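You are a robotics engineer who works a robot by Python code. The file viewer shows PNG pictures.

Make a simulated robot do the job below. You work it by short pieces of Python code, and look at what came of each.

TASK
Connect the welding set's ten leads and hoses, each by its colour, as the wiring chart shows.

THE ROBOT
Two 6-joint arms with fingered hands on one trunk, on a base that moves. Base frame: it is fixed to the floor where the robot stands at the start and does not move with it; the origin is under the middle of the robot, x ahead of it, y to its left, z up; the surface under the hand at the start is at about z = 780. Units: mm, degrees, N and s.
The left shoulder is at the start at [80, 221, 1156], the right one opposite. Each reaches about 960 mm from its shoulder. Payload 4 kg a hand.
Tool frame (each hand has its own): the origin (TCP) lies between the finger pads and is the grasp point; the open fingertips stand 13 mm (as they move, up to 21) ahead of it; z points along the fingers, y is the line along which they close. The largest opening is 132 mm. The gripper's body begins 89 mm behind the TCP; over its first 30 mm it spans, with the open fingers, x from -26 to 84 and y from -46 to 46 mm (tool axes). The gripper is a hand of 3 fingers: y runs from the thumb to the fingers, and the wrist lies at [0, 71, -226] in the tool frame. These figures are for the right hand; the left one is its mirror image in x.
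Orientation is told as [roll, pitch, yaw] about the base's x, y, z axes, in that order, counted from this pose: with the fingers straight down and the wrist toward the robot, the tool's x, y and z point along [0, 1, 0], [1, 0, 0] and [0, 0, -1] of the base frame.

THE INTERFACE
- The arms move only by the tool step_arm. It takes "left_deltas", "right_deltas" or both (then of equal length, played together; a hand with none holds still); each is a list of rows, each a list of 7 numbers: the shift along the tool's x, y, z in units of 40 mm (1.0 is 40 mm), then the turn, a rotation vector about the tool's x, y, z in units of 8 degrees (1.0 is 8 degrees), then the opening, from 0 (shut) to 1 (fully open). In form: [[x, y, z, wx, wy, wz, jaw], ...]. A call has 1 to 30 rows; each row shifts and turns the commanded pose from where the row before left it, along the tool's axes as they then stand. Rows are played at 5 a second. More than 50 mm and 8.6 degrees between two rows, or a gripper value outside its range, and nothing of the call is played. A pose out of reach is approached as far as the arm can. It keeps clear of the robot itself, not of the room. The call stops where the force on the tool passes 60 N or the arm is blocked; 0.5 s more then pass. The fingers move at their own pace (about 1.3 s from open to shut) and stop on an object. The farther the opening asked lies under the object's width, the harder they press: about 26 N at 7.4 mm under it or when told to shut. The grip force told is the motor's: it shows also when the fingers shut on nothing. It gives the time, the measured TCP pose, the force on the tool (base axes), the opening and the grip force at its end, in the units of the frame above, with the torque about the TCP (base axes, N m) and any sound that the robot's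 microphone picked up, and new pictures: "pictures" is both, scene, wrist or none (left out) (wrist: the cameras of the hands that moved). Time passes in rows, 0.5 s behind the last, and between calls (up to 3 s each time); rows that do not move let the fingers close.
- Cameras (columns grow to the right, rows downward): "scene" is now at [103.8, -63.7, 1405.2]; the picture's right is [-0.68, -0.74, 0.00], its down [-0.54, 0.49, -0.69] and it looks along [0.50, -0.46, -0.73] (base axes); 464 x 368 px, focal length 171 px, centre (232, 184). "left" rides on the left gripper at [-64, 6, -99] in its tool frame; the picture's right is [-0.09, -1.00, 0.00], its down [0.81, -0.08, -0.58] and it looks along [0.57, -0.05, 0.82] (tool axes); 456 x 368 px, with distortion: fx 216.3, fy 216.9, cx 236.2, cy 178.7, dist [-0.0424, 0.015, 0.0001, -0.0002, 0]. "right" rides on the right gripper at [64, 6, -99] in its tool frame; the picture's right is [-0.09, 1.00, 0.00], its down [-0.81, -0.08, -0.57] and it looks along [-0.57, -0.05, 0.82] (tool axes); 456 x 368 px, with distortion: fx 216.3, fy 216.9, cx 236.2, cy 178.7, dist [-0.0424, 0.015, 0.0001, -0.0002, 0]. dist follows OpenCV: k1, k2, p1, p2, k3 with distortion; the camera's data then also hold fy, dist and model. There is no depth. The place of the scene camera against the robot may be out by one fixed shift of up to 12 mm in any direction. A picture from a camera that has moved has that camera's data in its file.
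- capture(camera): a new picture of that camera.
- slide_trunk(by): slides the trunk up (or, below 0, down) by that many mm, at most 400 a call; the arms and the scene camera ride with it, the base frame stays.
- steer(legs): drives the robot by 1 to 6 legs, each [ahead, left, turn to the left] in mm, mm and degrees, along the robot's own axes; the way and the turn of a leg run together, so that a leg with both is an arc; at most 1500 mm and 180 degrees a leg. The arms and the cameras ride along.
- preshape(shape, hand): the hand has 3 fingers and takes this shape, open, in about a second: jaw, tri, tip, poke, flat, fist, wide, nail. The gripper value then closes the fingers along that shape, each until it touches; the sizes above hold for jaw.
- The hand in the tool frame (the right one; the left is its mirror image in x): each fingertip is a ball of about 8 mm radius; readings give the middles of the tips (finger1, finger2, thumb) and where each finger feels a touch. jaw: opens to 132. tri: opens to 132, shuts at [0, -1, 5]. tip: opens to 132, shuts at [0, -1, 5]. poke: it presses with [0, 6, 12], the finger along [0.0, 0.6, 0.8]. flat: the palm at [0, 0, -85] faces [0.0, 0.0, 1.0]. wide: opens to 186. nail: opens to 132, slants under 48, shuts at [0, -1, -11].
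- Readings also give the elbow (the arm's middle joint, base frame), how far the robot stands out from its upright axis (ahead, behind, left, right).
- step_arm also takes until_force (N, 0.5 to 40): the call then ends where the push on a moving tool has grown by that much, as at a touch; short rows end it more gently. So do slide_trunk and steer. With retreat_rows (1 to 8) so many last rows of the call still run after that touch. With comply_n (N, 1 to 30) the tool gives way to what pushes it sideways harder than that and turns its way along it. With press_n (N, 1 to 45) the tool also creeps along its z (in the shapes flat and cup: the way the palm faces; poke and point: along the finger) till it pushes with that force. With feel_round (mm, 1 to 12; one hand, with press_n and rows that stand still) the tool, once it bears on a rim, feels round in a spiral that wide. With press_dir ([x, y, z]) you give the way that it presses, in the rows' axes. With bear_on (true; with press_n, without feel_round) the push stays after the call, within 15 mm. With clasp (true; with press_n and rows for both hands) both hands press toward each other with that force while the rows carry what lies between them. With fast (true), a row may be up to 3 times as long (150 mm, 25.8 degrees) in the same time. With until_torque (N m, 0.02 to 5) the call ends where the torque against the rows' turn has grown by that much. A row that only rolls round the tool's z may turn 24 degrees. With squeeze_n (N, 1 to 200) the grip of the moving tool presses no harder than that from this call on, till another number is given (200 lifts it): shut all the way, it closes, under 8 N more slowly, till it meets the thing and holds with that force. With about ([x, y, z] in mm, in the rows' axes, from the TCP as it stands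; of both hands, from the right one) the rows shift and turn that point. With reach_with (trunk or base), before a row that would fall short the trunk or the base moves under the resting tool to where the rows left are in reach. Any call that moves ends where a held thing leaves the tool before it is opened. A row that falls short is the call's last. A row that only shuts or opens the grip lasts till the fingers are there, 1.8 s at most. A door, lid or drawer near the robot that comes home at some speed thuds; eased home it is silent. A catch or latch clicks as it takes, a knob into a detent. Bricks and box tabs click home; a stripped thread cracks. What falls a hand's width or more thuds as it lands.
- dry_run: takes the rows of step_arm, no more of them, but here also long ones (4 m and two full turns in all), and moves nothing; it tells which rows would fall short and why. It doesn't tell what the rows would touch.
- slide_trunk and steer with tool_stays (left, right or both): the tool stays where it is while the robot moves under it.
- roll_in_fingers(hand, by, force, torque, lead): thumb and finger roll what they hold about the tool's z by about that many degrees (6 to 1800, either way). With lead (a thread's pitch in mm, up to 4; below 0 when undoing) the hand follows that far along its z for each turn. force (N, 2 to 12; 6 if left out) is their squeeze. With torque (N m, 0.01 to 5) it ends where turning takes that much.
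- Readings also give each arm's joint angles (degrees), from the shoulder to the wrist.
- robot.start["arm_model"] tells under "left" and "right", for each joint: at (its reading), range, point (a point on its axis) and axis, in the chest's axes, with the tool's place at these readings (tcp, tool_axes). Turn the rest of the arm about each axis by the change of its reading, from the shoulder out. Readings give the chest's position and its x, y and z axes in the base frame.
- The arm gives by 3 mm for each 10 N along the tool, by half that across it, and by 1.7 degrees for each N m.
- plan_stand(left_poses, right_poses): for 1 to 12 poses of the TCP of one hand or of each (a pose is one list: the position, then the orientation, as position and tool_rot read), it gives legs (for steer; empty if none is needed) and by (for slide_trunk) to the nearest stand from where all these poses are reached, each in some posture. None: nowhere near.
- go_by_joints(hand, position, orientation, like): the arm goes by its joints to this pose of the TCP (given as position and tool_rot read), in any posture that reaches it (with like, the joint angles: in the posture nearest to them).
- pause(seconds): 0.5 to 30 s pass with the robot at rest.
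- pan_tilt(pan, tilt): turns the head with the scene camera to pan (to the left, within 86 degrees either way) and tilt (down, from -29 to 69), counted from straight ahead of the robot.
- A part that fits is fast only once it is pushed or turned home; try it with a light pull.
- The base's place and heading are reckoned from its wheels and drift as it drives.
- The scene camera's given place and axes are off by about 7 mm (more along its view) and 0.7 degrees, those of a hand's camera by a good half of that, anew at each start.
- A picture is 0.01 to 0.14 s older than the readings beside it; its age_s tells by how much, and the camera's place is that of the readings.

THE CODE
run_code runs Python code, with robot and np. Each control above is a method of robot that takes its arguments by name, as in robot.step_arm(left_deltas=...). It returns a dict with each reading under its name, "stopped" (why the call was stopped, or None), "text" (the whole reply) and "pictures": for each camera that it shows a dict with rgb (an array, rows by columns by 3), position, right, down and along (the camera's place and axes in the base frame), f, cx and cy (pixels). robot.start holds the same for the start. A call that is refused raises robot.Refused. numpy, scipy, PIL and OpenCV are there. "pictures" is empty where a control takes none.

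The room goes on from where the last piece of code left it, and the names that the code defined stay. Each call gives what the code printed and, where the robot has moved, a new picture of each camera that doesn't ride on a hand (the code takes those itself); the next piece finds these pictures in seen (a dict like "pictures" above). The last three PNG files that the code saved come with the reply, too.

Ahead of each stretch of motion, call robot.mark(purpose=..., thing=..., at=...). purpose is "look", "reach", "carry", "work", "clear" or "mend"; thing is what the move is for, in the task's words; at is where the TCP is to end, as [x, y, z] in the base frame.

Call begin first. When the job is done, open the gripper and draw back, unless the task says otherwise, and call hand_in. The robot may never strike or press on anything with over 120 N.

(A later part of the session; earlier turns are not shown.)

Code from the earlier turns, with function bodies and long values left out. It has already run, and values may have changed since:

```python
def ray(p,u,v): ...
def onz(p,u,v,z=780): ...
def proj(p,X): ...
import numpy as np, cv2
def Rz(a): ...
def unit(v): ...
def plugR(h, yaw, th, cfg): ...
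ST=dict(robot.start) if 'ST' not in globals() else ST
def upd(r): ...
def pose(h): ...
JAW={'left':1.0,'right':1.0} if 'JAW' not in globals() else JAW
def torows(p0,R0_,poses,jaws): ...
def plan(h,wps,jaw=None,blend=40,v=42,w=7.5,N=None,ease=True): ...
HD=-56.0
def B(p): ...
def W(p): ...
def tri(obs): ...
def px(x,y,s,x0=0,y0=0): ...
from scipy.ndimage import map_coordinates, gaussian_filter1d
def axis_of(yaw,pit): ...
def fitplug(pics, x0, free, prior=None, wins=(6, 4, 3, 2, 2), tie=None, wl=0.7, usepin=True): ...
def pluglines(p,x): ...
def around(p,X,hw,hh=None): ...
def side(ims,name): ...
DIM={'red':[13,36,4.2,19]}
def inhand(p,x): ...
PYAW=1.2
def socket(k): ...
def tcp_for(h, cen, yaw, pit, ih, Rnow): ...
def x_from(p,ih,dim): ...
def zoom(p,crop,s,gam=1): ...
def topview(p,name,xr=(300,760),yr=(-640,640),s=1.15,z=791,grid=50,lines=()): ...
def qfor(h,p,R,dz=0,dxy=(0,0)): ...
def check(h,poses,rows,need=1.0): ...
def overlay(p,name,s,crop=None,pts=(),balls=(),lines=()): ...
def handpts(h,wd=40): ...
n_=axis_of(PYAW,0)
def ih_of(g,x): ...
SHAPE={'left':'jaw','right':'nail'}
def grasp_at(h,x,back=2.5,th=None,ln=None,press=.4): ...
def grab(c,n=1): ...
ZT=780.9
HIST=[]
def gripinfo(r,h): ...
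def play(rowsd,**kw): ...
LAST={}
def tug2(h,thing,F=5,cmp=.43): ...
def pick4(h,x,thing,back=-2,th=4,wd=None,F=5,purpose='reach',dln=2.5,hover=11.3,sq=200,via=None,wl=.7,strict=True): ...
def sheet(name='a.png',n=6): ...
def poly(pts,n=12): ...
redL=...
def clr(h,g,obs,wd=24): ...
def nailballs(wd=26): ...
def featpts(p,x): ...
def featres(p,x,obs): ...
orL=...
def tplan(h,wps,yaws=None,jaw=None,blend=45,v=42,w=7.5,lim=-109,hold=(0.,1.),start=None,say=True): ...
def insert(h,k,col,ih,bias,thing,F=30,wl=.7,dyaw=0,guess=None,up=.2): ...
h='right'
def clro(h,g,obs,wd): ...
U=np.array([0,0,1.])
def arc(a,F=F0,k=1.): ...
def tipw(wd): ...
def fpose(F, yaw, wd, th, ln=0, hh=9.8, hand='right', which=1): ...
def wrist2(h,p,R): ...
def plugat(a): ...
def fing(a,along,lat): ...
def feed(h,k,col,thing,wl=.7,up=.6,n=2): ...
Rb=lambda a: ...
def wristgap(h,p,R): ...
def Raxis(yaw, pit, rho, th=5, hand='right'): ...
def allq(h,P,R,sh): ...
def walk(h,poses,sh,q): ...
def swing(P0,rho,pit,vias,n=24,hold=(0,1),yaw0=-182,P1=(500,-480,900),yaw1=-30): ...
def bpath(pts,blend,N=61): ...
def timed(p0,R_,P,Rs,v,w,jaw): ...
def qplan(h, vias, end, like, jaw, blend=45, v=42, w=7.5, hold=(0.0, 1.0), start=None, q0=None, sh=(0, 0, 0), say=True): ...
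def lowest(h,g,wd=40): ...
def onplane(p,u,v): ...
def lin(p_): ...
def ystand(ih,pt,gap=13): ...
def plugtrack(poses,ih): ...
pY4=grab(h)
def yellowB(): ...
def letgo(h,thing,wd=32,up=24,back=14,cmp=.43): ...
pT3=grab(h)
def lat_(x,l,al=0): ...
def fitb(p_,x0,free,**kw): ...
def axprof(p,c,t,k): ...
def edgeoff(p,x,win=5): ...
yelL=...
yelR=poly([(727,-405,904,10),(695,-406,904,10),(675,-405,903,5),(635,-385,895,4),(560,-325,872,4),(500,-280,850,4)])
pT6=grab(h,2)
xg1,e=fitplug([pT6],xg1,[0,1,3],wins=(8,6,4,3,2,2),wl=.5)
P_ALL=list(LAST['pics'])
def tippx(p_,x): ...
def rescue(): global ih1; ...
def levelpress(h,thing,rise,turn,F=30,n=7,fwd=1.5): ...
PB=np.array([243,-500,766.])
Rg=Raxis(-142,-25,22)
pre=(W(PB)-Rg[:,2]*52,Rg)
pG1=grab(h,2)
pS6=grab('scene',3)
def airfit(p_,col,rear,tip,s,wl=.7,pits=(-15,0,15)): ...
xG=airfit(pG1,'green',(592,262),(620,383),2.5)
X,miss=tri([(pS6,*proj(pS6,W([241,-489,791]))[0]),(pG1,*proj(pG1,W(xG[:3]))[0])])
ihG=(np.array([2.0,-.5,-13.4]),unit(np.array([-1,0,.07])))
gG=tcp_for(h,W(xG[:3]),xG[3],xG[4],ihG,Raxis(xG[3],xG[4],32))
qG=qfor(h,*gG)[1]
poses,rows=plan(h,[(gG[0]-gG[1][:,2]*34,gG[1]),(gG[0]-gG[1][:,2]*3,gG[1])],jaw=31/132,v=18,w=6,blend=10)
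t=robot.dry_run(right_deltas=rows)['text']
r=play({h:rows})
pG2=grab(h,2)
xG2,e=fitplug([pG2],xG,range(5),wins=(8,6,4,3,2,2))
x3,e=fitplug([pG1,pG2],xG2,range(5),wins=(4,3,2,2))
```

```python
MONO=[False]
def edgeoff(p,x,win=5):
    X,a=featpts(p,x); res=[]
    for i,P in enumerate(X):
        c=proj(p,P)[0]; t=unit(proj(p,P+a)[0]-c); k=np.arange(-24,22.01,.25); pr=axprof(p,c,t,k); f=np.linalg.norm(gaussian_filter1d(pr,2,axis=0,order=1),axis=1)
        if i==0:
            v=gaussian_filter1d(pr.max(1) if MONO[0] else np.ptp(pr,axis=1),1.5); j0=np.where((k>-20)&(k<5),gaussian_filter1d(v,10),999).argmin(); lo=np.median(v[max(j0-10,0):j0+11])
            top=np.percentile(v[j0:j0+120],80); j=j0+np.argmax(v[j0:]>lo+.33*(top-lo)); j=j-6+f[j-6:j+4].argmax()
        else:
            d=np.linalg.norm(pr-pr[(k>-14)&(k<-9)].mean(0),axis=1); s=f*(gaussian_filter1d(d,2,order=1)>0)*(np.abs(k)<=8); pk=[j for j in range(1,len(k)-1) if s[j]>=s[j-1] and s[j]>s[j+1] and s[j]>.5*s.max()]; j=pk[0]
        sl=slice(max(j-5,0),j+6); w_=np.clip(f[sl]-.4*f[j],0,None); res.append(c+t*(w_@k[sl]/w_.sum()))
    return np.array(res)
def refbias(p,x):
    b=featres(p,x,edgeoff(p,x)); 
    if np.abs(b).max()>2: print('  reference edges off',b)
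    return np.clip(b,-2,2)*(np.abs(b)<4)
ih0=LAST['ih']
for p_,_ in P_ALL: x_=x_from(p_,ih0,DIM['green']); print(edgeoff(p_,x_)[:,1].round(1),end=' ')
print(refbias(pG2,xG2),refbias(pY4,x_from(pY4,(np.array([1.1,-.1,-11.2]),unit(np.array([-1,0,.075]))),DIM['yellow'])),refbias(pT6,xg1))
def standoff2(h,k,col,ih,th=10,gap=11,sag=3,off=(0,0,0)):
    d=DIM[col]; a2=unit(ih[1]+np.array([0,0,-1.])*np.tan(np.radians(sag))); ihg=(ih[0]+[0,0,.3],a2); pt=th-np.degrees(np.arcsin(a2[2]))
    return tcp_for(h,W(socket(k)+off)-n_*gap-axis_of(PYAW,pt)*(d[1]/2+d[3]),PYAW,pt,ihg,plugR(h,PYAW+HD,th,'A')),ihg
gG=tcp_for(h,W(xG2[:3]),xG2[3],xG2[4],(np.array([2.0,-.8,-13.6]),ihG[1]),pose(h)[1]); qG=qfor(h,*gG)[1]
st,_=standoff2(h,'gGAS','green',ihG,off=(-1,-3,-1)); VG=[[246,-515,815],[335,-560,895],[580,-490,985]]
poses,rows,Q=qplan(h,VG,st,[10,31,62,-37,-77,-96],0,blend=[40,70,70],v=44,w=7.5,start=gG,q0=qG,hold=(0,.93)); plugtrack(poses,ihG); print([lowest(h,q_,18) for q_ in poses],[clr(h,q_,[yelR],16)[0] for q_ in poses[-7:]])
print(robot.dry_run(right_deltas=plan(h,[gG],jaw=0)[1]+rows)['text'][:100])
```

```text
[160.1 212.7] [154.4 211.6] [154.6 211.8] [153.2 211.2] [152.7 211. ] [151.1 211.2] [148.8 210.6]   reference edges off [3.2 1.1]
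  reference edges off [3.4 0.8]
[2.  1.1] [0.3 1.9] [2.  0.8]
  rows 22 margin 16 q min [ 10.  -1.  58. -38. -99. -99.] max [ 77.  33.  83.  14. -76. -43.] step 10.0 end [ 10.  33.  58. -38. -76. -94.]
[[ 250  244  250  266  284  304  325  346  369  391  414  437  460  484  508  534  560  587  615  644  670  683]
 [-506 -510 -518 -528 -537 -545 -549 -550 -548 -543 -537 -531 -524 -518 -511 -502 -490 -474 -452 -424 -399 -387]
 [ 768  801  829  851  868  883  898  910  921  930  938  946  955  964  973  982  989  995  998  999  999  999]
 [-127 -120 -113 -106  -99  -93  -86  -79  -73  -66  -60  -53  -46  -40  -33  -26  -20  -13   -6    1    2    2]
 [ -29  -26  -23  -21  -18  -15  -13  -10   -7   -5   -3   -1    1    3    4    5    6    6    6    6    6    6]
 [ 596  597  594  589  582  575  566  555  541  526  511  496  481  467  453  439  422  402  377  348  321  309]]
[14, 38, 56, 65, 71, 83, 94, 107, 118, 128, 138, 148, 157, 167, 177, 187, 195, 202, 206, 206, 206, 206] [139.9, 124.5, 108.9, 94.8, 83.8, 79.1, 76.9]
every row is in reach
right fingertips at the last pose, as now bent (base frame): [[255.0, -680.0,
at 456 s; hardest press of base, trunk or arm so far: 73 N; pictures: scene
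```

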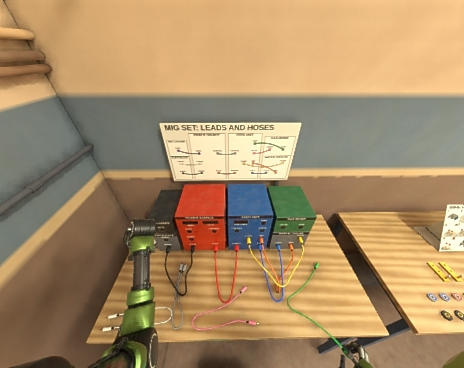

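```python
def refbias(p,x):
    b=featres(p,x,edgeoff(p,x)); print('  bias',b); return b*(np.abs(b)<6)
def pinch(h,col,g,x,thing,wd,wl=.7,mark=True):
    p0,R_=pose(h); rows=torows(p0,R_,[g],[wd/132])+[[0,0,0,0,0,0,wd/132],[0,0,0,0,0,0,0],[0,0,0,0,0,0,0]]
    if mark: robot.mark(purpose='reach',thing=thing,at=g[0].round().tolist())
    r=play({h:rows},squeeze_n=200); gripinfo(r,h)
    p_=grab(h); xo,e=fitplug([p_],x,range(5),wins=(5,3,2,2),prior={4:.25},wl=wl); ih=inhand(p_,xo); print('  gripped',xo[:5],'%.2f'%e,ih[0],ih[1]*100)
    LAST.clear(); LAST.update(pics=[(p_,pluglines(p_,xo))],ih=ih,xo=xo,bias=refbias(p_,xo)); T=r.get(h+'_touch'); w_=r[h+'_gripper_width']-2*DIM[col][0]
    ok=bool(T and all(T) and -5<w_<-1 and -15.5<T[1][2]<-9.5 and abs(T[0][0])>8.5 and -16.5<T[0][2]<-10.8)
    return r,ih,ok
def finish(h,k,col,name,rows,guess,wl=.7,F=30):
    robot.mark(purpose='carry',thing=col+' plug to '+name,at=W(socket(k)).round().tolist()); r=play({h:rows}); gripinfo(r,h)
    if r['stopped']: return 'stopped'
    res=insert(h,k,col,LAST['ih'],LAST['bias'],col+' plug into '+name,F=F,wl=wl,guess=guess)
    if res=='snap': tug2(h,col+' plug in '+name,F=7,cmp=.5); LAST['pics'].append((grab(h),[]))
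    return res
def greenB():
    r,ih,ok=pinch(h,'green',gG,xG2,'green plug overhanging the bench edge',28,wl=.6)
    if not ok: return 'grip doubtful'
    st,ihg=standoff2(h,'gGAS','green',ih,off=(-1,-3,-1)); poses,rows,Q=qplan(h,VG,st,[10,31,62,-37,-77,-96],0,blend=[40,70,70],v=44,w=7.5,hold=(0,.93))
    return finish(h,'gGAS','green','gas mixer GAS',rows,ihg,wl=.5)
try: print(greenB())
finally: sheet(n=5)
```

```text
t 458.3 stopped: None {}
  right [-94.7, -421.8, 740.2] [30.2, -27.0, -114.3] F [-0.2, 0.8, -0.8] M [0.01, 0.05, -0.01] w 13.5 g 26.2 q [ 77.4   3.5  54.9  16.3 -82.2 -41.5]
  >> left_mean force: [-0.22, 0.14, 0.05]
  >> right_mean force: [-0.12, -0.11, 0.13]
  >> right_touch: [[11.8, 7.7, -12.7], [-11.1, 9.2, -11.0], [-0.1, -6.8, -13.9]]
  >> right joints allow a turn about the tool's z of: [220.0, -110.0]
  >> hardest press of base, trunk or arm so far: 73 N
  >> stops so far: 2
  t 458.3 width 13.5 tips [[12.5, 14.4, -10.4], [-11.7, 14.5, -10.9], [0.7, -12.8, -13.6]] touch [[11.8, 7.7, -12.7], [-11.1, 9.2, -11.0], [-0.1, -6.8, -13.9]] F [-0.8  0.3 -0.8] M [-4.  4. -1.]
  gripped [ 252.9 -503.7  751.9 -132.9  -29.9] 0.21 [  0.7  -0.2 -14.9] [-99.8  -2.1   5.4]
  bias [3.2 1.5]
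  rows 22 margin 16 q min [  10.   -1.   59.  -38.  -99. -100.] max [ 77.  33.  83.  14. -75. -43.] step 10.0 end [ 10.  33.  59. -38. -75. -95.]
t 463.3 stopped: None {}
  right [243.8, -706.1, 980.2] [-9.9, 0.3, 37.5] F [-0.5, -0.1, -0.1] M [0.0, 0.0, 0.0] w 11.9 g 26.4 q [  9.9  31.8  60.  -38.2 -75.4 -94.9]
  >> right_touch: [[10.8, 8.5, -11.3], [-10.3, 8.6, -11.8], [0.5, -8.7, -13.2]]
  >> right joints allow a turn about the tool's z of: [60.0, -60.0]
  >> hardest press of base, trunk or arm so far: 73 N
  >> stops so far: 2
  t 463.3 width 11.9 tips [[12.0, 13.0, -11.7], [-11.6, 13.0, -12.2], [-0.2, -14.2, -13.1]] touch [[10.8, 8.5, -11.3], [-10.3, 8.6, -11.8], [0.5, -8.7, -13.2]] F [-0.2 -0.5 -0.1] M [0. 0. 0.]
  held [ 683.9 -386.3  994.     3.3    9.1] err 0.14 tip [ 717.  -384.4  999.3] in hand [  0.7  -1.8 -14.2] dpitch 2.3 res [ 0.   0.  -0.1 -0.3  0.1]
  socket [ 727.4 -385.4 1004.6] ring err 0.10 n 85 to go [10.4 -1.   5.3]
  shift [ 7.4 -0.4  5.6] pitch 8.5 tilt 9.2 wrist gap 6 rows 3
t 464.6 stopped: None {}
  right [247.2, -710.5, 986.3] [-9.3, 0.2, 36.2] F [0.3, 0.1, 0.3] M [-0.02, 0.0, 0.02] w 12.6 g 26.2 q [  9.7  33.7  58.2 -38.5 -76.7 -94.1]
  >> right_touch: [[10.5, 7.6, -12.7], [-11.0, 7.6, -12.6], [0.1, -9.4, -12.5]]
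  >> right joints allow a turn about the tool's z of: [60.0, -60.0]
  >> hardest press of base, trunk or arm so far: 73 N
  >> stops so far: 2
  t 464.6 width 12.6 tips [[12.0, 13.0, -11.7], [-11.6, 13.0, -12.2], [-0.2, -14.2, -13.1]] touch [[10.5, 7.6, -12.7], [-11.0, 7.6, -12.6], [0.1, -9.4, -12.5]] F [0.1 0.3 0.3] M [-1. -2.  2.]
  held [ 690.7 -385.8 1001.     2.1    8.4] err 0.17 tip [ 723.8 -384.6 1005.9] in hand [  0.6  -1.8 -14.7] dpitch 2.2 res [ 0.   0.  -0.1 -0.4  0.1]
  socket [ 727.7 -385.  1004.3] ring err 0.09 n 73 to go [ 3.8 -0.4 -1.6]
t 466.1 stopped: stopped in row 4 (right hand): the force on the tool changed by as much as was asked; the commanded pose now lies on the row's line, as far along as the tool got {}
  right [250.6, -716.9, 985.4] [-9.4, 0.3, 36.2] F [-1.6, 2.4, 0.2] M [-0.12, -0.02, 0.02] w 12.3 g 25.8 q [  9.6  35.3  55.  -38.8 -75.5 -93. ]
  >> right_touch: [[11.5, 7.7, -13.3], [-10.3, 8.5, -13.1], [-0.5, -8.9, -12.6]]
  >> right joints allow a turn about the tool's z of: [50.0, -60.0]
  >> hardest press of base, trunk or arm so far: 73 N
  >> stops so far: 2
  >> stopped in row 4 (right hand): the force on the tool changed by as much as was asked; the commanded pose now lies on the row's line, as far along as the tool got
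  went [ 6.1 -0.5 -1.2] F [-2.9  0.   0.2] M [ -5.1 -11.1   2. ]
  t 466.1 width 12.3 tips [[12.0, 13.0, -11.7], [-11.6, 13.0, -12.2], [-0.2, -14.2, -13.1]] touch [[11.5, 7.7, -13.3], [-10.3, 8.5, -13.1], [-0.5, -8.9, -12.6]] F [-2.9  0.   0.2] M [ -5. -11.   2.]
  held [ 697.4 -386.1 1000.2    2.1   10.5] err 0.35 tip [ 730.4 -384.9 1006.3] in hand [  0.6  -1.8 -14.9] dpitch 4.1 res [ 0.   0.  -0.1 -0.4  0.2]
  socket [ 726.6 -385.  1004.8] ring err 0.09 n 71 to go [-3.8 -0.1 -1.5]
t 468.1 stopped: None {'heard': 'snap'}
  right [257.3, -729.1, 988.8] [-9.1, 0.1, 36.2] F [-12.2, 16.1, 0.1] M [-0.21, -0.19, 0.11] w 12.3 g 26.3 q [  9.4  39.2  48.6 -39.3 -74.2 -91.5]
  >> left_mean force: [-0.02, -0.08, 0.06]
  >> right_mean force: [-10.99, 15.97, 0.08]
  >> right_touch: [[10.8, 9.4, -14.0], [-11.7, 8.9, -12.4], [-0.6, -7.7, -13.6]]
  >> right joints allow a turn about the tool's z of: [30.0, -60.0]
  >> heard: snap
  >> hardest press of base, trunk or arm so far: 73 N
  >> stops so far: 2
  t 468.1 width 12.3 tips [[12.0, 13.0, -11.7], [-12.2, 14.1, -11.1], [0.4, -12.4, -14.5]] touch [[10.8, 9.4, -14.0], [-11.7, 8.9, -12.4], [-0.6, -7.7, -13.6]] F [-20.2  -1.1   0.1] M [  4. -28.  11.]
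  went [13.2 -1.5  3.1] snap
t 469.0 stopped: None {}
  right [257.4, -727.8, 988.9] [-9.1, 0.2, 36.3] F [2.6, -6.2, -2.2] M [0.1, 0.03, -0.02] w 12.5 g 25.7 q [  9.5  37.4  52.3 -38.9 -75.3 -92.7]
  >> right_touch: [[11.0, 8.7, -13.7], [-11.8, 8.7, -11.2], [0.4, -7.6, -13.4]]
  >> right joints allow a turn about the tool's z of: [40.0, -60.0]
  >> hardest press of base, trunk or arm so far: 73 N
  >> stops so far: 2
  pull: commanded 13.6, went [-1.5  0.8 -0.3] F [ 6.6 -1.3 -2.2] width 12.5
snap
at 469 s; hardest press of base, trunk or arm so far: 73 N; pictures: scene, a.png
```

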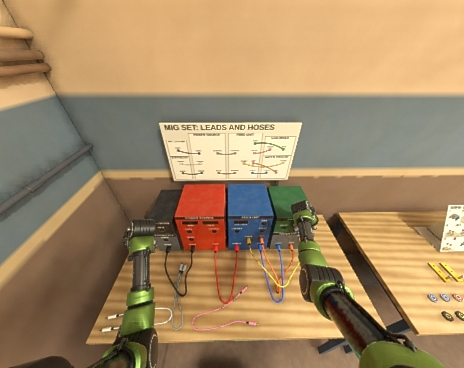

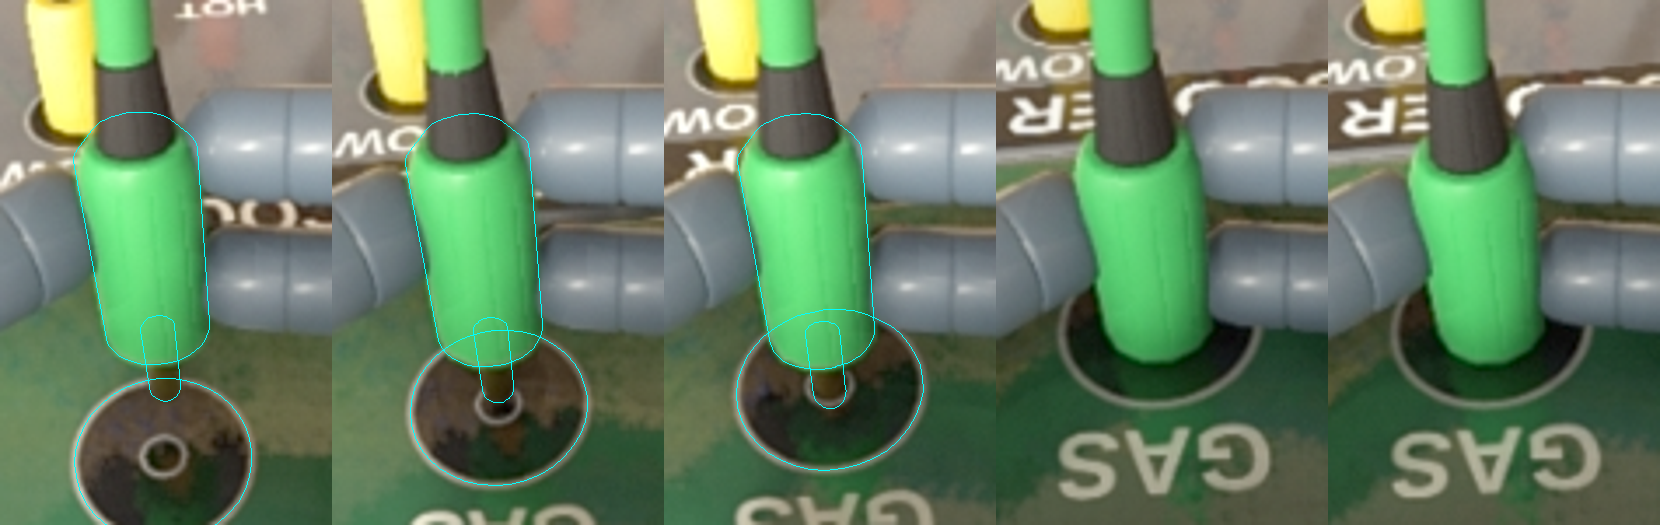

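```python
xp1=np.r_[480,-64,ZT+6.9,-52,0,DIM['pink']]; g=grasp_at(h,xp1,back=-2,th=4,ln=6); hv=(g[0]+24*U,g[1])
p0,R_=pose(h); F=np.array(ST[h+'_ft_force']); pc=p0-.43*F*(np.linalg.norm(F)>2.5)
poses,rows=tplan(h,[(p0-R_[:,2]*42-n_*22,None),(W([560,-200,1000]),None),(hv[0]+70*U,None),hv],jaw=26/132,blend=[22,90,45],hold=(.1,.9),start=(pc,R_),v=44,w=8)
for rw in rows[:2]: rw[6]=30/132
rows=[[0,0,0,0,0,0,30/132]]+rows; check(h,[poses[0]]+poses,rows); print([min(clr(h,q_,[yelL,yelR,redL],26)) for q_ in poses],len(rows))
robot.mark(purpose='reach',thing='pink plug, first end',at=g[0].round().tolist())
r=play({h:rows}); pP=grab(h,2)
xp1,e=fitplug([pP],xp1,[0,1,3],wins=(12,8,6,4,3,2,2),wl=.5); print(xp1,e)
side([overlay(pP,None,2,lines=pluglines(pP,xp1)),overlay(pP,None,7,around(pP,W(xp1[:3]),45,52),lines=pluglines(pP,xp1))],'a.png')
pS6=grab('scene',3); topview(pS6,'b.png',xr=(200,760),yr=(-680,250),s=1.5)
```

```text
max tilt 16 right margin 6.2 end q [ -24.   21.   48.  -11. -101.  -11.]
[10.2, 35.7, 54.7, 72.7, 90.4, 109.3, 109.5, 95.4, 83.7, 84.8, 99.4, 68.1, 39.9, 31.9] 15
t 474.8 stopped: None {}
  right [392.6, -354.9, 800.9] [-4.2, -6.2, -18.0] F [-1.1, -0.1, 0.3] M [-0.03, 0.03, 0.0] w 25.5 g 0.1 q [ -24.3   20.2   48.8  -10.8 -101.3  -10.6]
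  >> right joints allow a turn about the tool's z of: [180.0, -160.0]
  >> hardest press of base, trunk or arm so far: 73 N
  >> stops so far: 2
[482.7 -62.6 787.8 -48.5   0.    6.9  34.9   1.9  15.6] 0.26417629089574507
at 475 s; hardest press of base, trunk or arm so far: 73 N; pictures: scene, a.png, b.png
```

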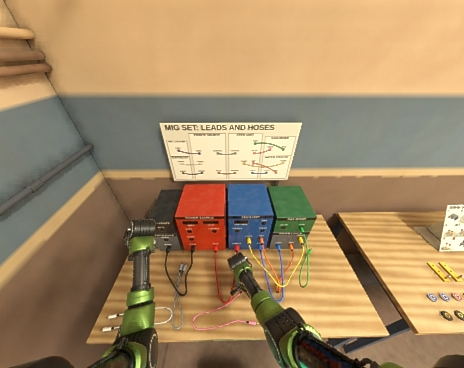

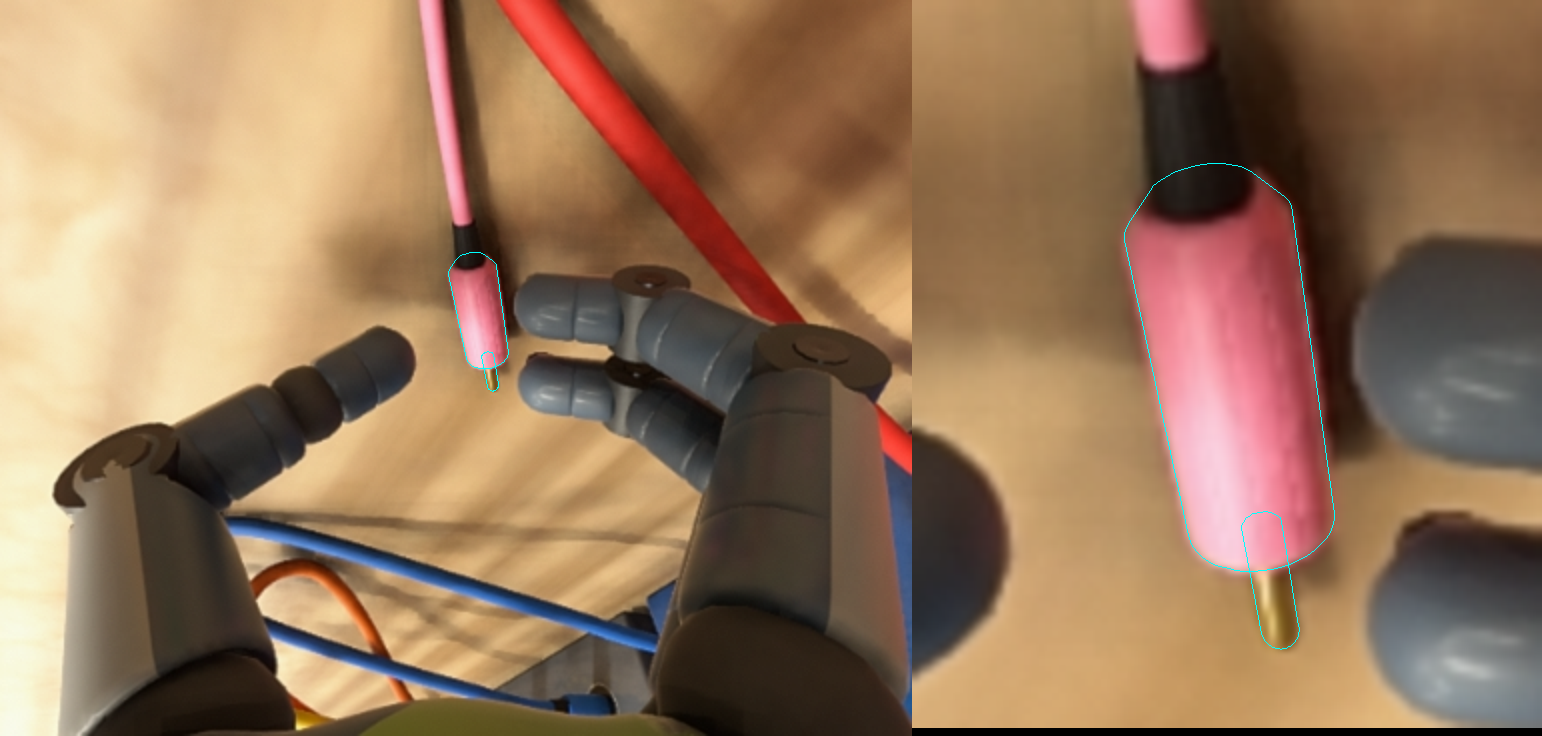

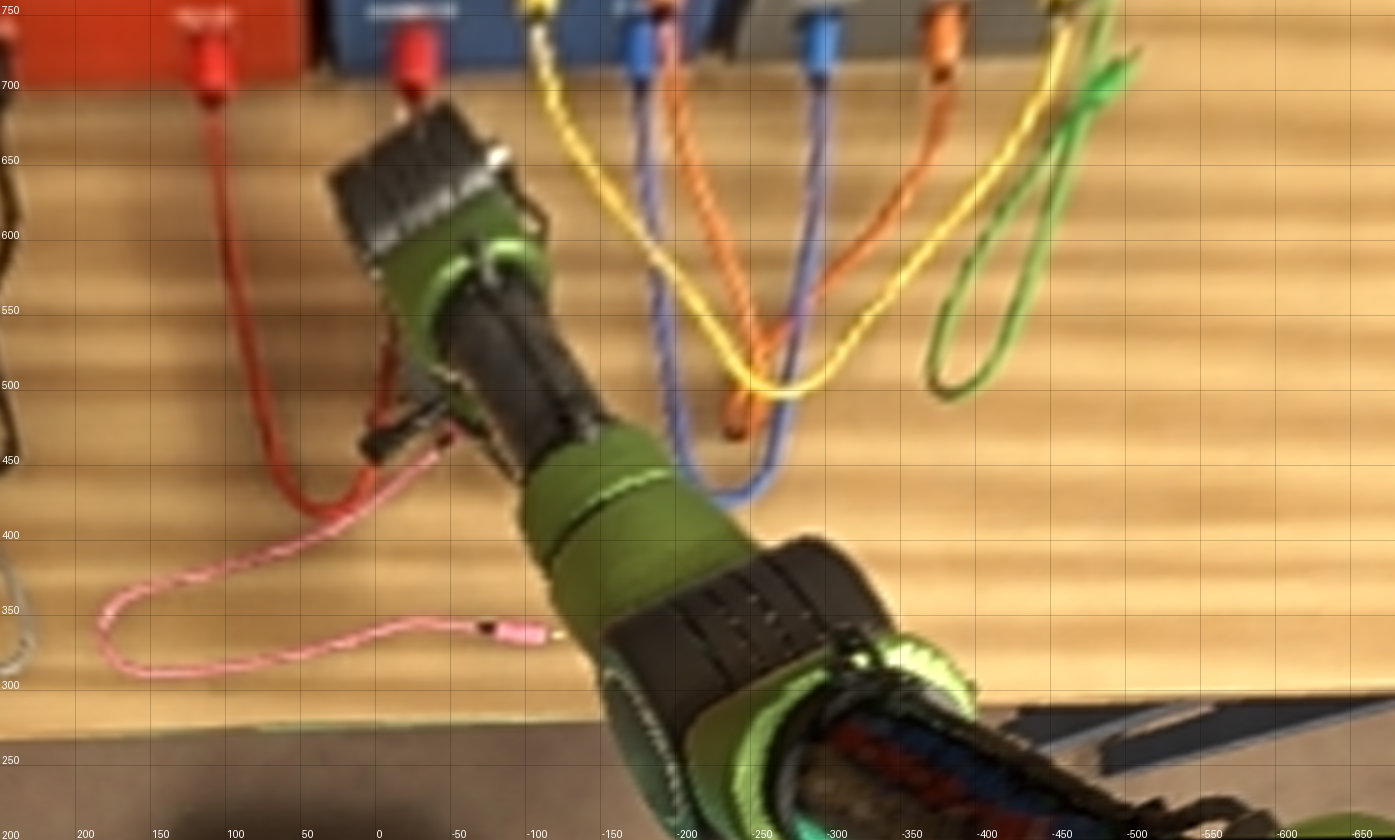

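```python
topview(pT3,'a.png',xr=(250,310),yr=(60,260),s=7,z=ZT,grid=10); topview(pG1,'b.png',xr=(270,330),yr=(-600,-420),s=7,z=ZT,grid=10)
print([ (k_,B(np.array(r_['right_position']))[2].round(1),r_['right_ft_force']) for k_,(r_,kw) in enumerate(HIST) if r_['time']>400 and kw.get('press_n') and kw['press_n']<8])
```

```text
[(90, np.float64(808.2), [0.1, -0.5, 0.9]), (98, np.float64(779.7), [0.5, 0.4, 4.0])]
at 475 s; hardest press of base, trunk or arm so far: 73 N; pictures: a.png, b.png
```

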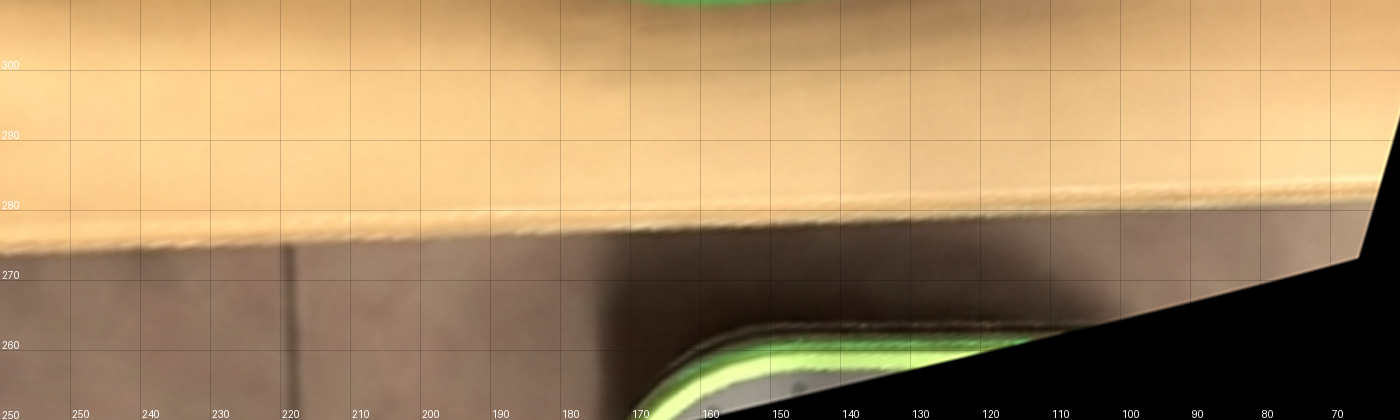

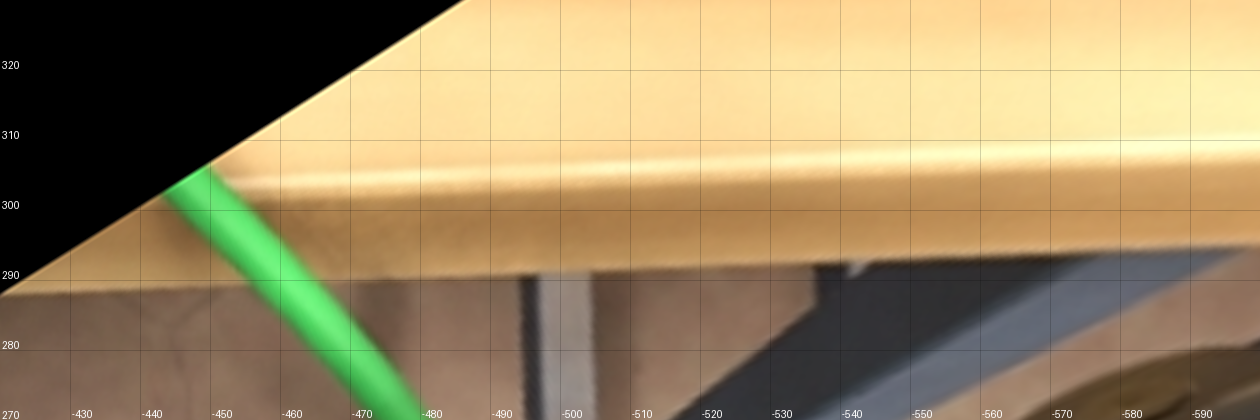

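```python
def edgex(y): return 283.6-.039*y
def lowest(h,g,wd=40):
    P,R_=nailballs(min(wd,48)); P2,R2=handpts(h,wd); P=np.r_[P,P2[6:]]; R_=np.r_[R_,R2[6:]]; X=np.array([B(g[0]+g[1]@a) for a in P])
    dz=X[:,2]-ZT; dx=edgex(X[:,1])-X[:,0]
    return round(float((np.where((dz>0)&(dx>0),np.hypot(dz,dx),np.maximum(dz,dx))-R_).min()),1)
xe=np.r_[edgex(-80)+3.5,-80,ZT+6.9,-87.8,0,DIM['pink']]
for ln in (20,-20): print(ln,(Rz(-HD)@Raxis(-87.8,0,ln,3.5))[:,2])
g=grasp_at(h,xp1,back=-2,th=3.5,ln=6); ihS=ih_of(g,xp1); print(ihS, clr(h,g,[poly([(430,5,786,5),(490,2,795,5),(547,-8,809,5)])],22))
ihD=(np.array([2.0,-.6,-14.]),unit(np.array([-1,0,.06])))
Re=Raxis(-87.8,0,21,3.5); gS=tcp_for(h,W(xe[:3]),xe[3],0,ihS,Re); gD=tcp_for(h,W(xe[:3]),xe[3],0,ihD,Re)
print(B(gS[0]),B(gD[0]),qfor(h,*gD)[:2],[lowest(h,gD,w_) for w_ in (22,14,10)],lowest(h,gS,12))
poses,rows=tplan(h,[(g[0]+24*U+W([-15,-8,0])-W([0,0,0]),None),(gS[0]+26*U+W([10,0,0])-W([0,0,0]),None),(gS[0]+7*U,gS[1])],jaw=0,blend=[15,15],start=g,v=30,w=7); print([lowest(h,q_,12) for q_ in poses],[int(qfor(h,*q_)[0]) for q_ in poses])
print(robot.dry_run(right_deltas=plan(h,[g],jaw=0)[1]+rows+[[0,0,.3,0,0,0,0]])['text'][:100])
st,_=standoff2(h,'fVALVE','pink',ihD,off=(0,-3,-1)); VP=[[300,-95,860],[420,-150,950],[600,-170,985]]
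poses,rows,Q=qplan(h,VP,st,[-10,31,62,-37,-77,-76],0,blend=[40,70,60],v=44,w=7.5,start=gD,q0=qfor(h,*gD)[1],hold=(0,.93)); plugtrack(poses,ihD); print([min(clr(h,q_,[yelL,orL],14)) for q_ in poses])
```

```text
20 [ 0.3 -0.  -0.9]
-20 [-0.3 -0.1 -0.9]
(array([  1.4,  -0.2, -10. ]), array([-1. ,  0. ,  0.1])) [9.5, 175.0]
[294.  -81.9 778.6] [295.9 -82.6 775.1] (26.5, array([-36., -14.,  86.,   8., -89.,  34.])) [2.5, 1.1, -0.0] 3.3
  max tilt 0 [10.3, 22.7, 22.6, 22.5, 22.3, 22.2, 22.0, 13.2, 7.1] [17, 12, 11, 11, 12, 14, 17, 21, 24]
every row is in reach
right fingertips at the last pose, as now bent (base frame): [[297.0, -220.0, 
  rows 15 margin 11 q min [ -35.  -22.   54.  -41. -104.  -77.] max [-11.  33. 112.   7. -87.  31.] step 13.0 end [-11.  33.  54. -41. -87. -74.]
[[ 291  294  309  333  358  384  411  440  472  505  541  579  623  659  676]
 [ -84  -91 -102 -114 -126 -137 -146 -153 -159 -163 -166 -169 -171 -171 -171]
 [ 809  850  882  903  921  938  953  964  973  980  987  992  989  979  974]
 [ -85  -77  -70  -63  -56  -49  -41  -34  -27  -20  -13   -6    0    2    2]
 [   0    0    1    3    5    7    9   11   12   12   12   10    8    7    7]
 [ 403  394  378  354  332  311  288  264  239  213  187  162  134  112  105]]
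[207.9, 206.8, 196.6, 181.1, 167.1, 154.3, 142.5, 128.2, 115.5, 104.9, 99.3, 94.1, 72.9, 37.7, 20.8]
at 475 s; hardest press of base, trunk or arm so far: 73 N; pictures: scene
```

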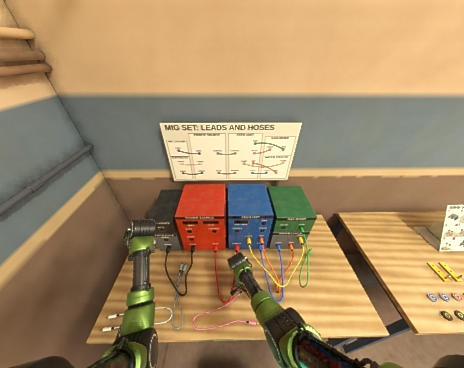

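```python
ihD=(np.array([2.0,-.6,-13.6]),unit(np.array([-1,0,.06])))
def toedge(h,col,x,xe,Re,vias,thing,wl=.5,th=3.5,picked=False,yaws=None,v=30,sq=8):
    d=DIM[col]; wd=2*d[0]+9
    if not picked: r,ih=pick4(h,x,thing,back=-2,th=th,sq=sq,wd=wd,wl=wl,strict=False,F=4); assert r[h+'_gripper_width']>2*d[0]-4.5
    ih=LAST['ih']; sg=1 if h=='right' else -1; pics=LAST['pics']
    gS=tcp_for(h,W(xe[:3]+[0,0,1]),xe[3],0,ih,Re); gD=tcp_for(h,W(xe[:3]),xe[3],0,(ihD[0]*[sg,1,1]+[0,0,1.5],ihD[1]*[sg,1,1]),Re)
    poses,rows=tplan(h,[(W(v_),None) for v_ in vias]+[(gS[0]+24*U,None),(gS[0]+1.5*U,gS[1])],jaw=0,blend=15,v=v,w=7,yaws=yaws,hold=(.05,.9)); check(h,poses,rows)
    robot.mark(purpose='carry',thing=thing+', to the bench edge for a deeper grip',at=gS[0].round().tolist())
    r=play({h:rows}); gripinfo(r,h); pics.append((grab(h),[]))
    if r['stopped']: return None
    wd=2*d[0]+7; p0,R_=pose(h); r=play({h:[[0,0,0,0,0,0,wd/132]]+torows(p0,R_,[gD],[wd/132])}); gripinfo(r,h); p_=grab(h,2)
    x2,e=fitplug([p_],xe,[0,1,2,3],wins=(8,6,4,3,2,2),prior={2:.5},wl=wl); print('  at edge',x2[:5],'%.2f'%e,inhand(p_,x2)); pics.append((p_,pluglines(p_,x2))); return x2
try: xe2=toedge(h,'pink',xp1,xe,Re,[[468,-68,803]],'pink plug')
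finally: sheet(n=3); zoom(LAST['pics'][-1][0],(0,0,456,368),2.5,.8).save('b.png')
```

```text
right margin 16.6 end q [-24.  24.  39. -12. -94. -13.]
t 476.5 stopped: None {}
  right [398.2, -358.4, 781.5] [-3.8, -7.0, -14.3] F [-1.2, -0.7, -0.1] M [-0.03, 0.01, 0.02] w 23.1 g 0.1 q [-24.3  23.1  40.7 -12.  -94.8 -13.1]
  >> right joints allow a turn about the tool's z of: [190.0, -150.0]
  >> hardest press of base, trunk or arm so far: 73 N
  >> stops so far: 2
t 478.3 stopped: None {}
  right [398.4, -358.0, 779.3] [-3.8, -7.0, -14.3] F [0.8, 0.5, 1.1] M [0.02, 0.03, -0.02] w 10.2 g 7.9 q [-24.2  23.7  39.4 -12.1 -94.  -13. ]
  >> left_mean force: [0.12, -0.12, -0.2]
  >> right_mean force: [-0.65, 0.23, 1.95]
  >> right_touch: [[12.1, 6.3, -9.5], [-10.7, 6.2, -9.6], [0.3, -6.9, -9.6]]
  >> right joints allow a turn about the tool's z of: [190.0, -150.0]
  >> hardest press of base, trunk or arm so far: 73 N
  >> stops so far: 2
  t 478.3 width 10.2 tips [[11.8, 12.2, -11.0], [-11.5, 11.7, -11.1], [-0.2, -12.6, -13.1]] touch [[12.1, 6.3, -9.5], [-10.7, 6.2, -9.6], [0.3, -6.9, -9.6]] F [0.  0.9 1.1] M [-1.  3. -2.]
  bench [484.9 -61.2 779.3] aim [485.1 -63.2 781.4]
  gripped [482.1 -61.5 787.9 -48.    0. ] err 0.26 [ 1.7 -1.4 -8.9] [-99.8   0.7   6.5]
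  max tilt 0 right margin 11.1 end q [-36. -15.  88.   8. -90.  35.]
t 479.4 stopped: stopped in row 4 (right hand): the held thing left the tool; the commanded pose is now the measured one {}
  right [368.4, -330.9, 801.9] [-3.6, -10.0, -21.6] F [0.2, 0.1, 0.4] M [0.02, 0.0, -0.03] w 0.0 g 5.6 q [ -24.3   10.4   63.6   -7.8 -102.9   -8. ]
  >> right joints allow a turn about the tool's z of: [180.0, -160.0]
  >> hardest press of base, trunk or arm so far: 73 N
  >> stops so far: 2
  >> stopped in row 4 (right hand): the held thing left the tool; the commanded pose is now the measured one
  t 479.4 width 0.0 tips [[13.0, 5.4, -11.1], [-12.0, 6.1, -10.1], [-0.7, -7.4, -12.0]] touch None F [0.  0.2 0.4] M [ 1.  2. -3.]
at 479 s; hardest press of base, trunk or arm so far: 73 N; pictures: scene, a.png, b.png
```

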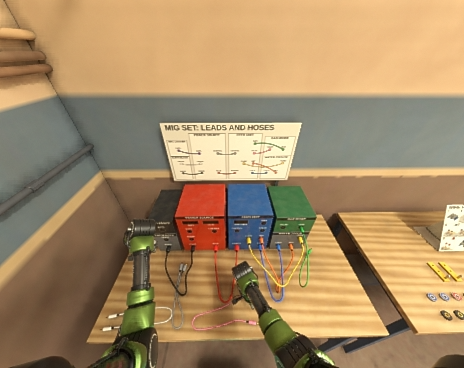

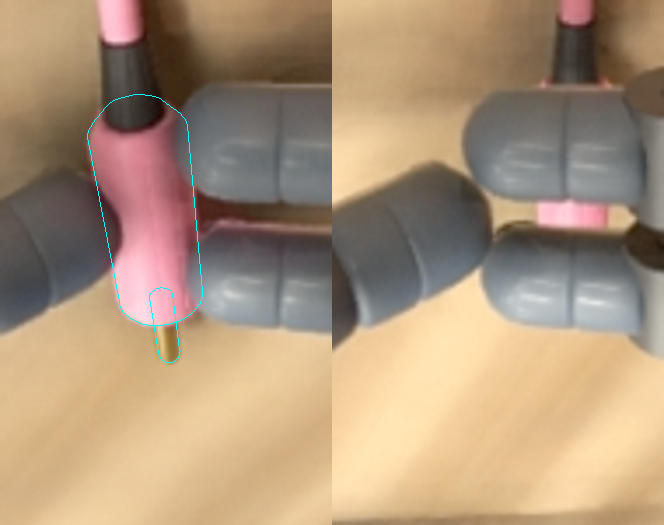

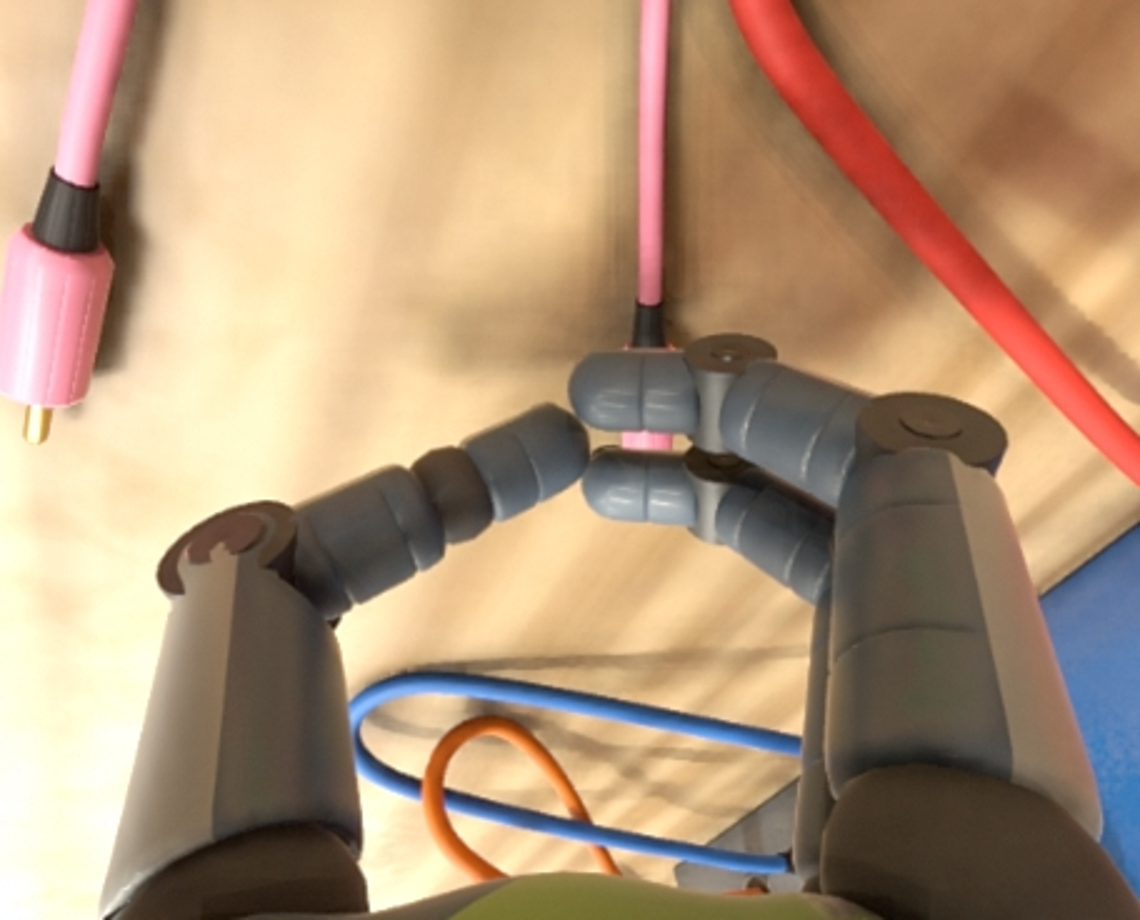

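```python
pP=LAST['pics'][-1][0]; A_=B(onz(pP,*px(648,347,2.5),ZT+7.5)); C_=B(onz(pP,*px(654,150,2.5),ZT+4)); a=unit((A_-C_)[:2]); print(A_,C_,B(pose(h)[0]))
xp1=np.r_[A_[:2]+a*16.5,ZT+6.9,np.degrees(np.arctan2(a[1],a[0])),0,DIM['pink']]; print(xp1)
g=grasp_at(h,xp1,back=-2,th=3.5,ln=8); poses,rows=plan(h,[(g[0]+21*U,g[1])],jaw=24/132,v=15,w=6); check(h,poses,rows)
robot.mark(purpose='mend',thing='pink plug that slipped',at=g[0].round().tolist())
r=play({h:rows}); pP=grab(h,2)
xp1,e=fitplug([pP],xp1,[0,1,3],wins=(12,8,6,4,3,2,2),wl=.5); print(xp1,e)
side([overlay(pP,None,2,lines=pluglines(pP,xp1)),overlay(pP,None,7,around(pP,W(xp1[:3]),45,52),lines=pluglines(pP,xp1))],'a.png')
topview(LAST['pics'][-1][0],'b.png',xr=(280,520),yr=(-160,60),s=4,z=ZT+5,grid=20)
```

```text
[456.1 -54.5 788.4] [435.6 -18.4 784.9] [446.2 -71.4 802.5]
[464.2 -68.9 787.8 -60.5   0.    6.9  34.9   1.9  15.6]
right margin 11.9 end q [ -23.   17.   54.   -6. -103.   -4.]
t 480.8 stopped: None {}
  right [382.0, -347.9, 799.7] [-3.3, -8.1, -26.8] F [1.0, -0.5, -1.1] M [0.02, -0.01, -0.02] w 23.5 g 0.0 q [ -23.1   16.4   54.6   -5.8 -102.3   -4. ]
  >> right joints allow a turn about the tool's z of: [170.0, -160.0]
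  >> hardest press of base, trunk or arm so far: 73 N
  >> stops so far: 2
[464.1 -68.8 787.8 -58.2   0.    6.9  34.9   1.9  15.6] 0.20467082649049256
at 481 s; hardest press of base, trunk or arm so far: 73 N; pictures: scene, a.png, b.png
```

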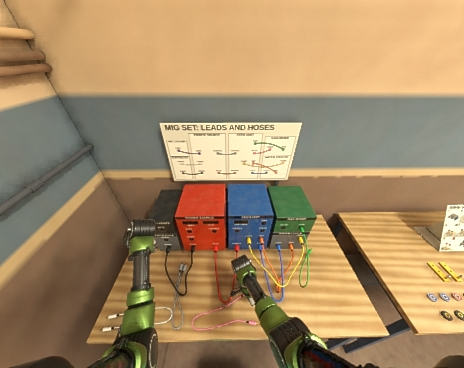

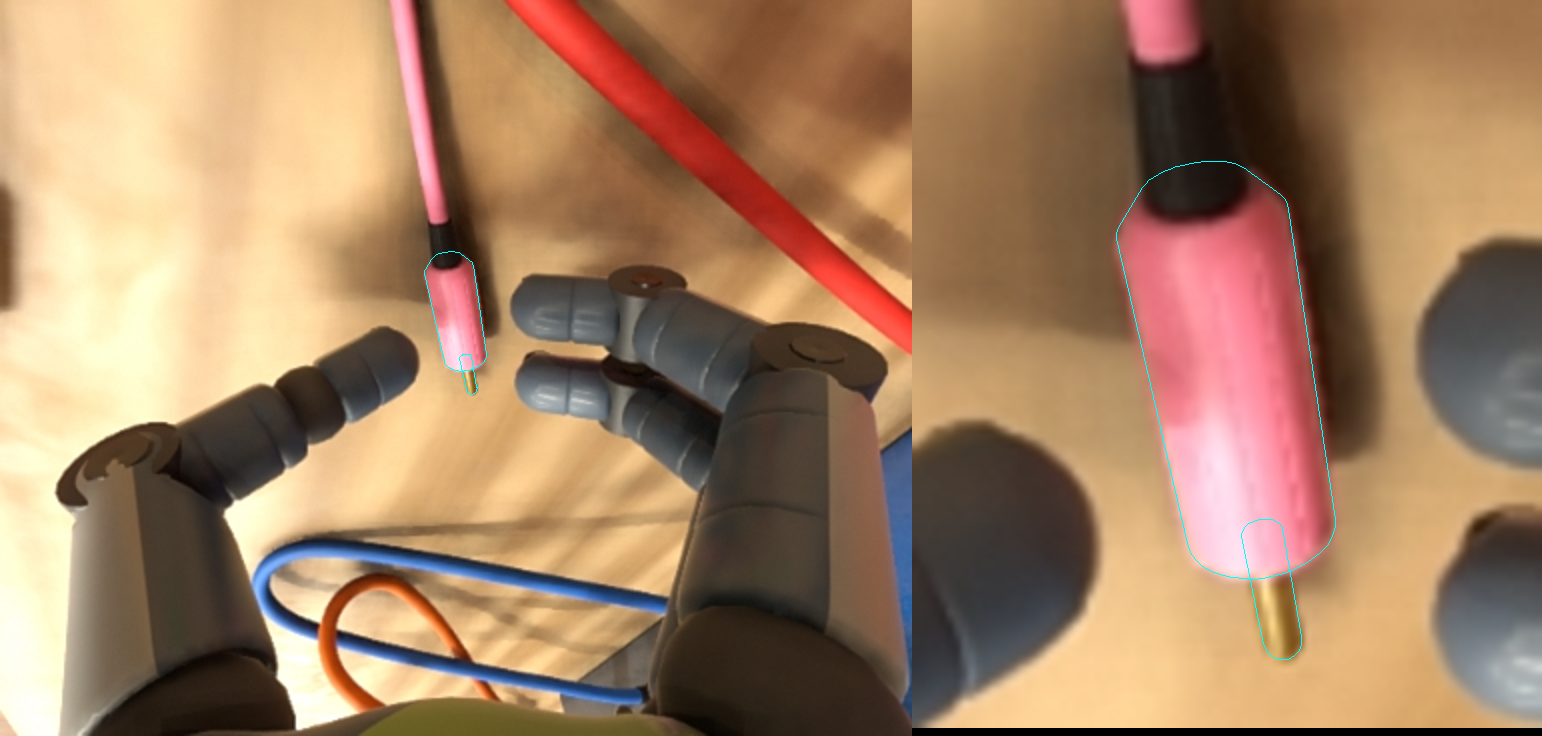

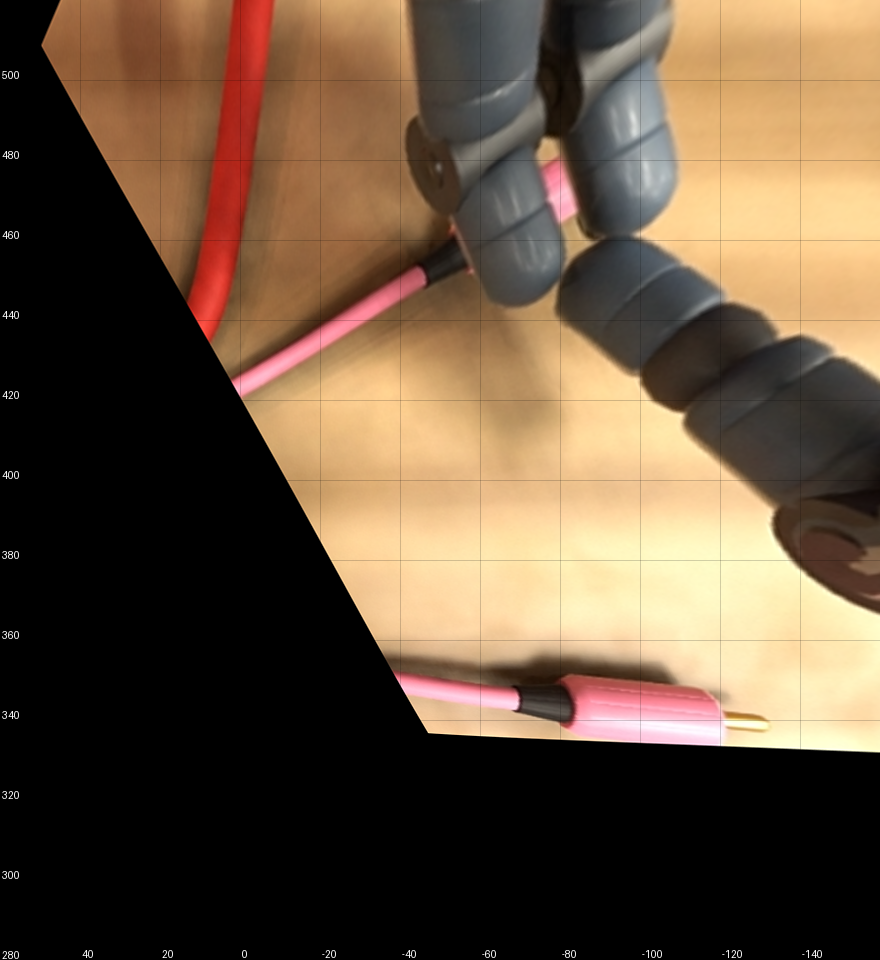

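```python
p0,R_=pose(h); robot.mark(purpose='mend',thing='pink plug, other finger shape',at=g[0].round().tolist())
r=play({h:torows(p0,R_,[(p0+20*U,R_),(p0+40*U,R_)],[40/132,70/132])})
r=robot.preshape(shape='jaw',hand=h); upd(r); SHAPE[h]='jaw'; JAW[h]=1
g=grasp_at(h,xp1,back=-2,th=2,ln=3); poses,rows=plan(h,[(g[0]+42*U,g[1]),(g[0]+19*U,g[1])],jaw=24/132,v=7,w=3,blend=3); print(len(rows)); check(h,poses,rows)
r=play({h:rows}); gripinfo(r,h); pP=grab(h,2)
xp1,e=fitplug([pP],xp1,[0,1,3],wins=(6,4,3,2,2),wl=.5); print(xp1,e)
side([overlay(pP,None,2.5,lines=pluglines(pP,xp1))],'a.png')
```

```text
t 481.7 stopped: None {}
  right [380.5, -346.9, 841.9] [-3.3, -8.2, -26.8] F [-0.8, 0.7, -0.4] M [-0.03, -0.04, 0.01] w 69.1 g 0.1 q [ -23.    13.    66.9   -6.1 -111.2   -5. ]
  >> right joints allow a turn about the tool's z of: [180.0, -170.0]
  >> hardest press of base, trunk or arm so far: 73 N
  >> stops so far: 2
7
right margin 2.8 end q [ -23.   20.   51.   -7. -107.   -8.]
t 484.5 stopped: None {}
  right [380.5, -347.6, 808.5] [-1.9, -3.2, -24.2] F [0.3, 0.8, 0.1] M [-0.02, -0.03, 0.02] w 31.2 g 0.2 q [ -22.9   19.7   50.8   -6.9 -106.6   -7.5]
  >> right joints allow a turn about the tool's z of: [180.0, -160.0]
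  >> hardest press of base, trunk or arm so far: 73 N
  >> stops so far: 2
  t 484.5 width 31.2 tips [[11.9, 23.9, 5.1], [-11.9, 23.6, 5.2], [-0.1, -23.5, 4.4]] touch None F [-0.5  0.7  0.1] M [ 1. -3.  2.]
[463.6 -69.9 787.8 -58.2   0.    6.9  34.9   1.9  15.6] 0.19177262324133848
at 485 s; hardest press of base, trunk or arm so far: 73 N; pictures: scene, a.png
```

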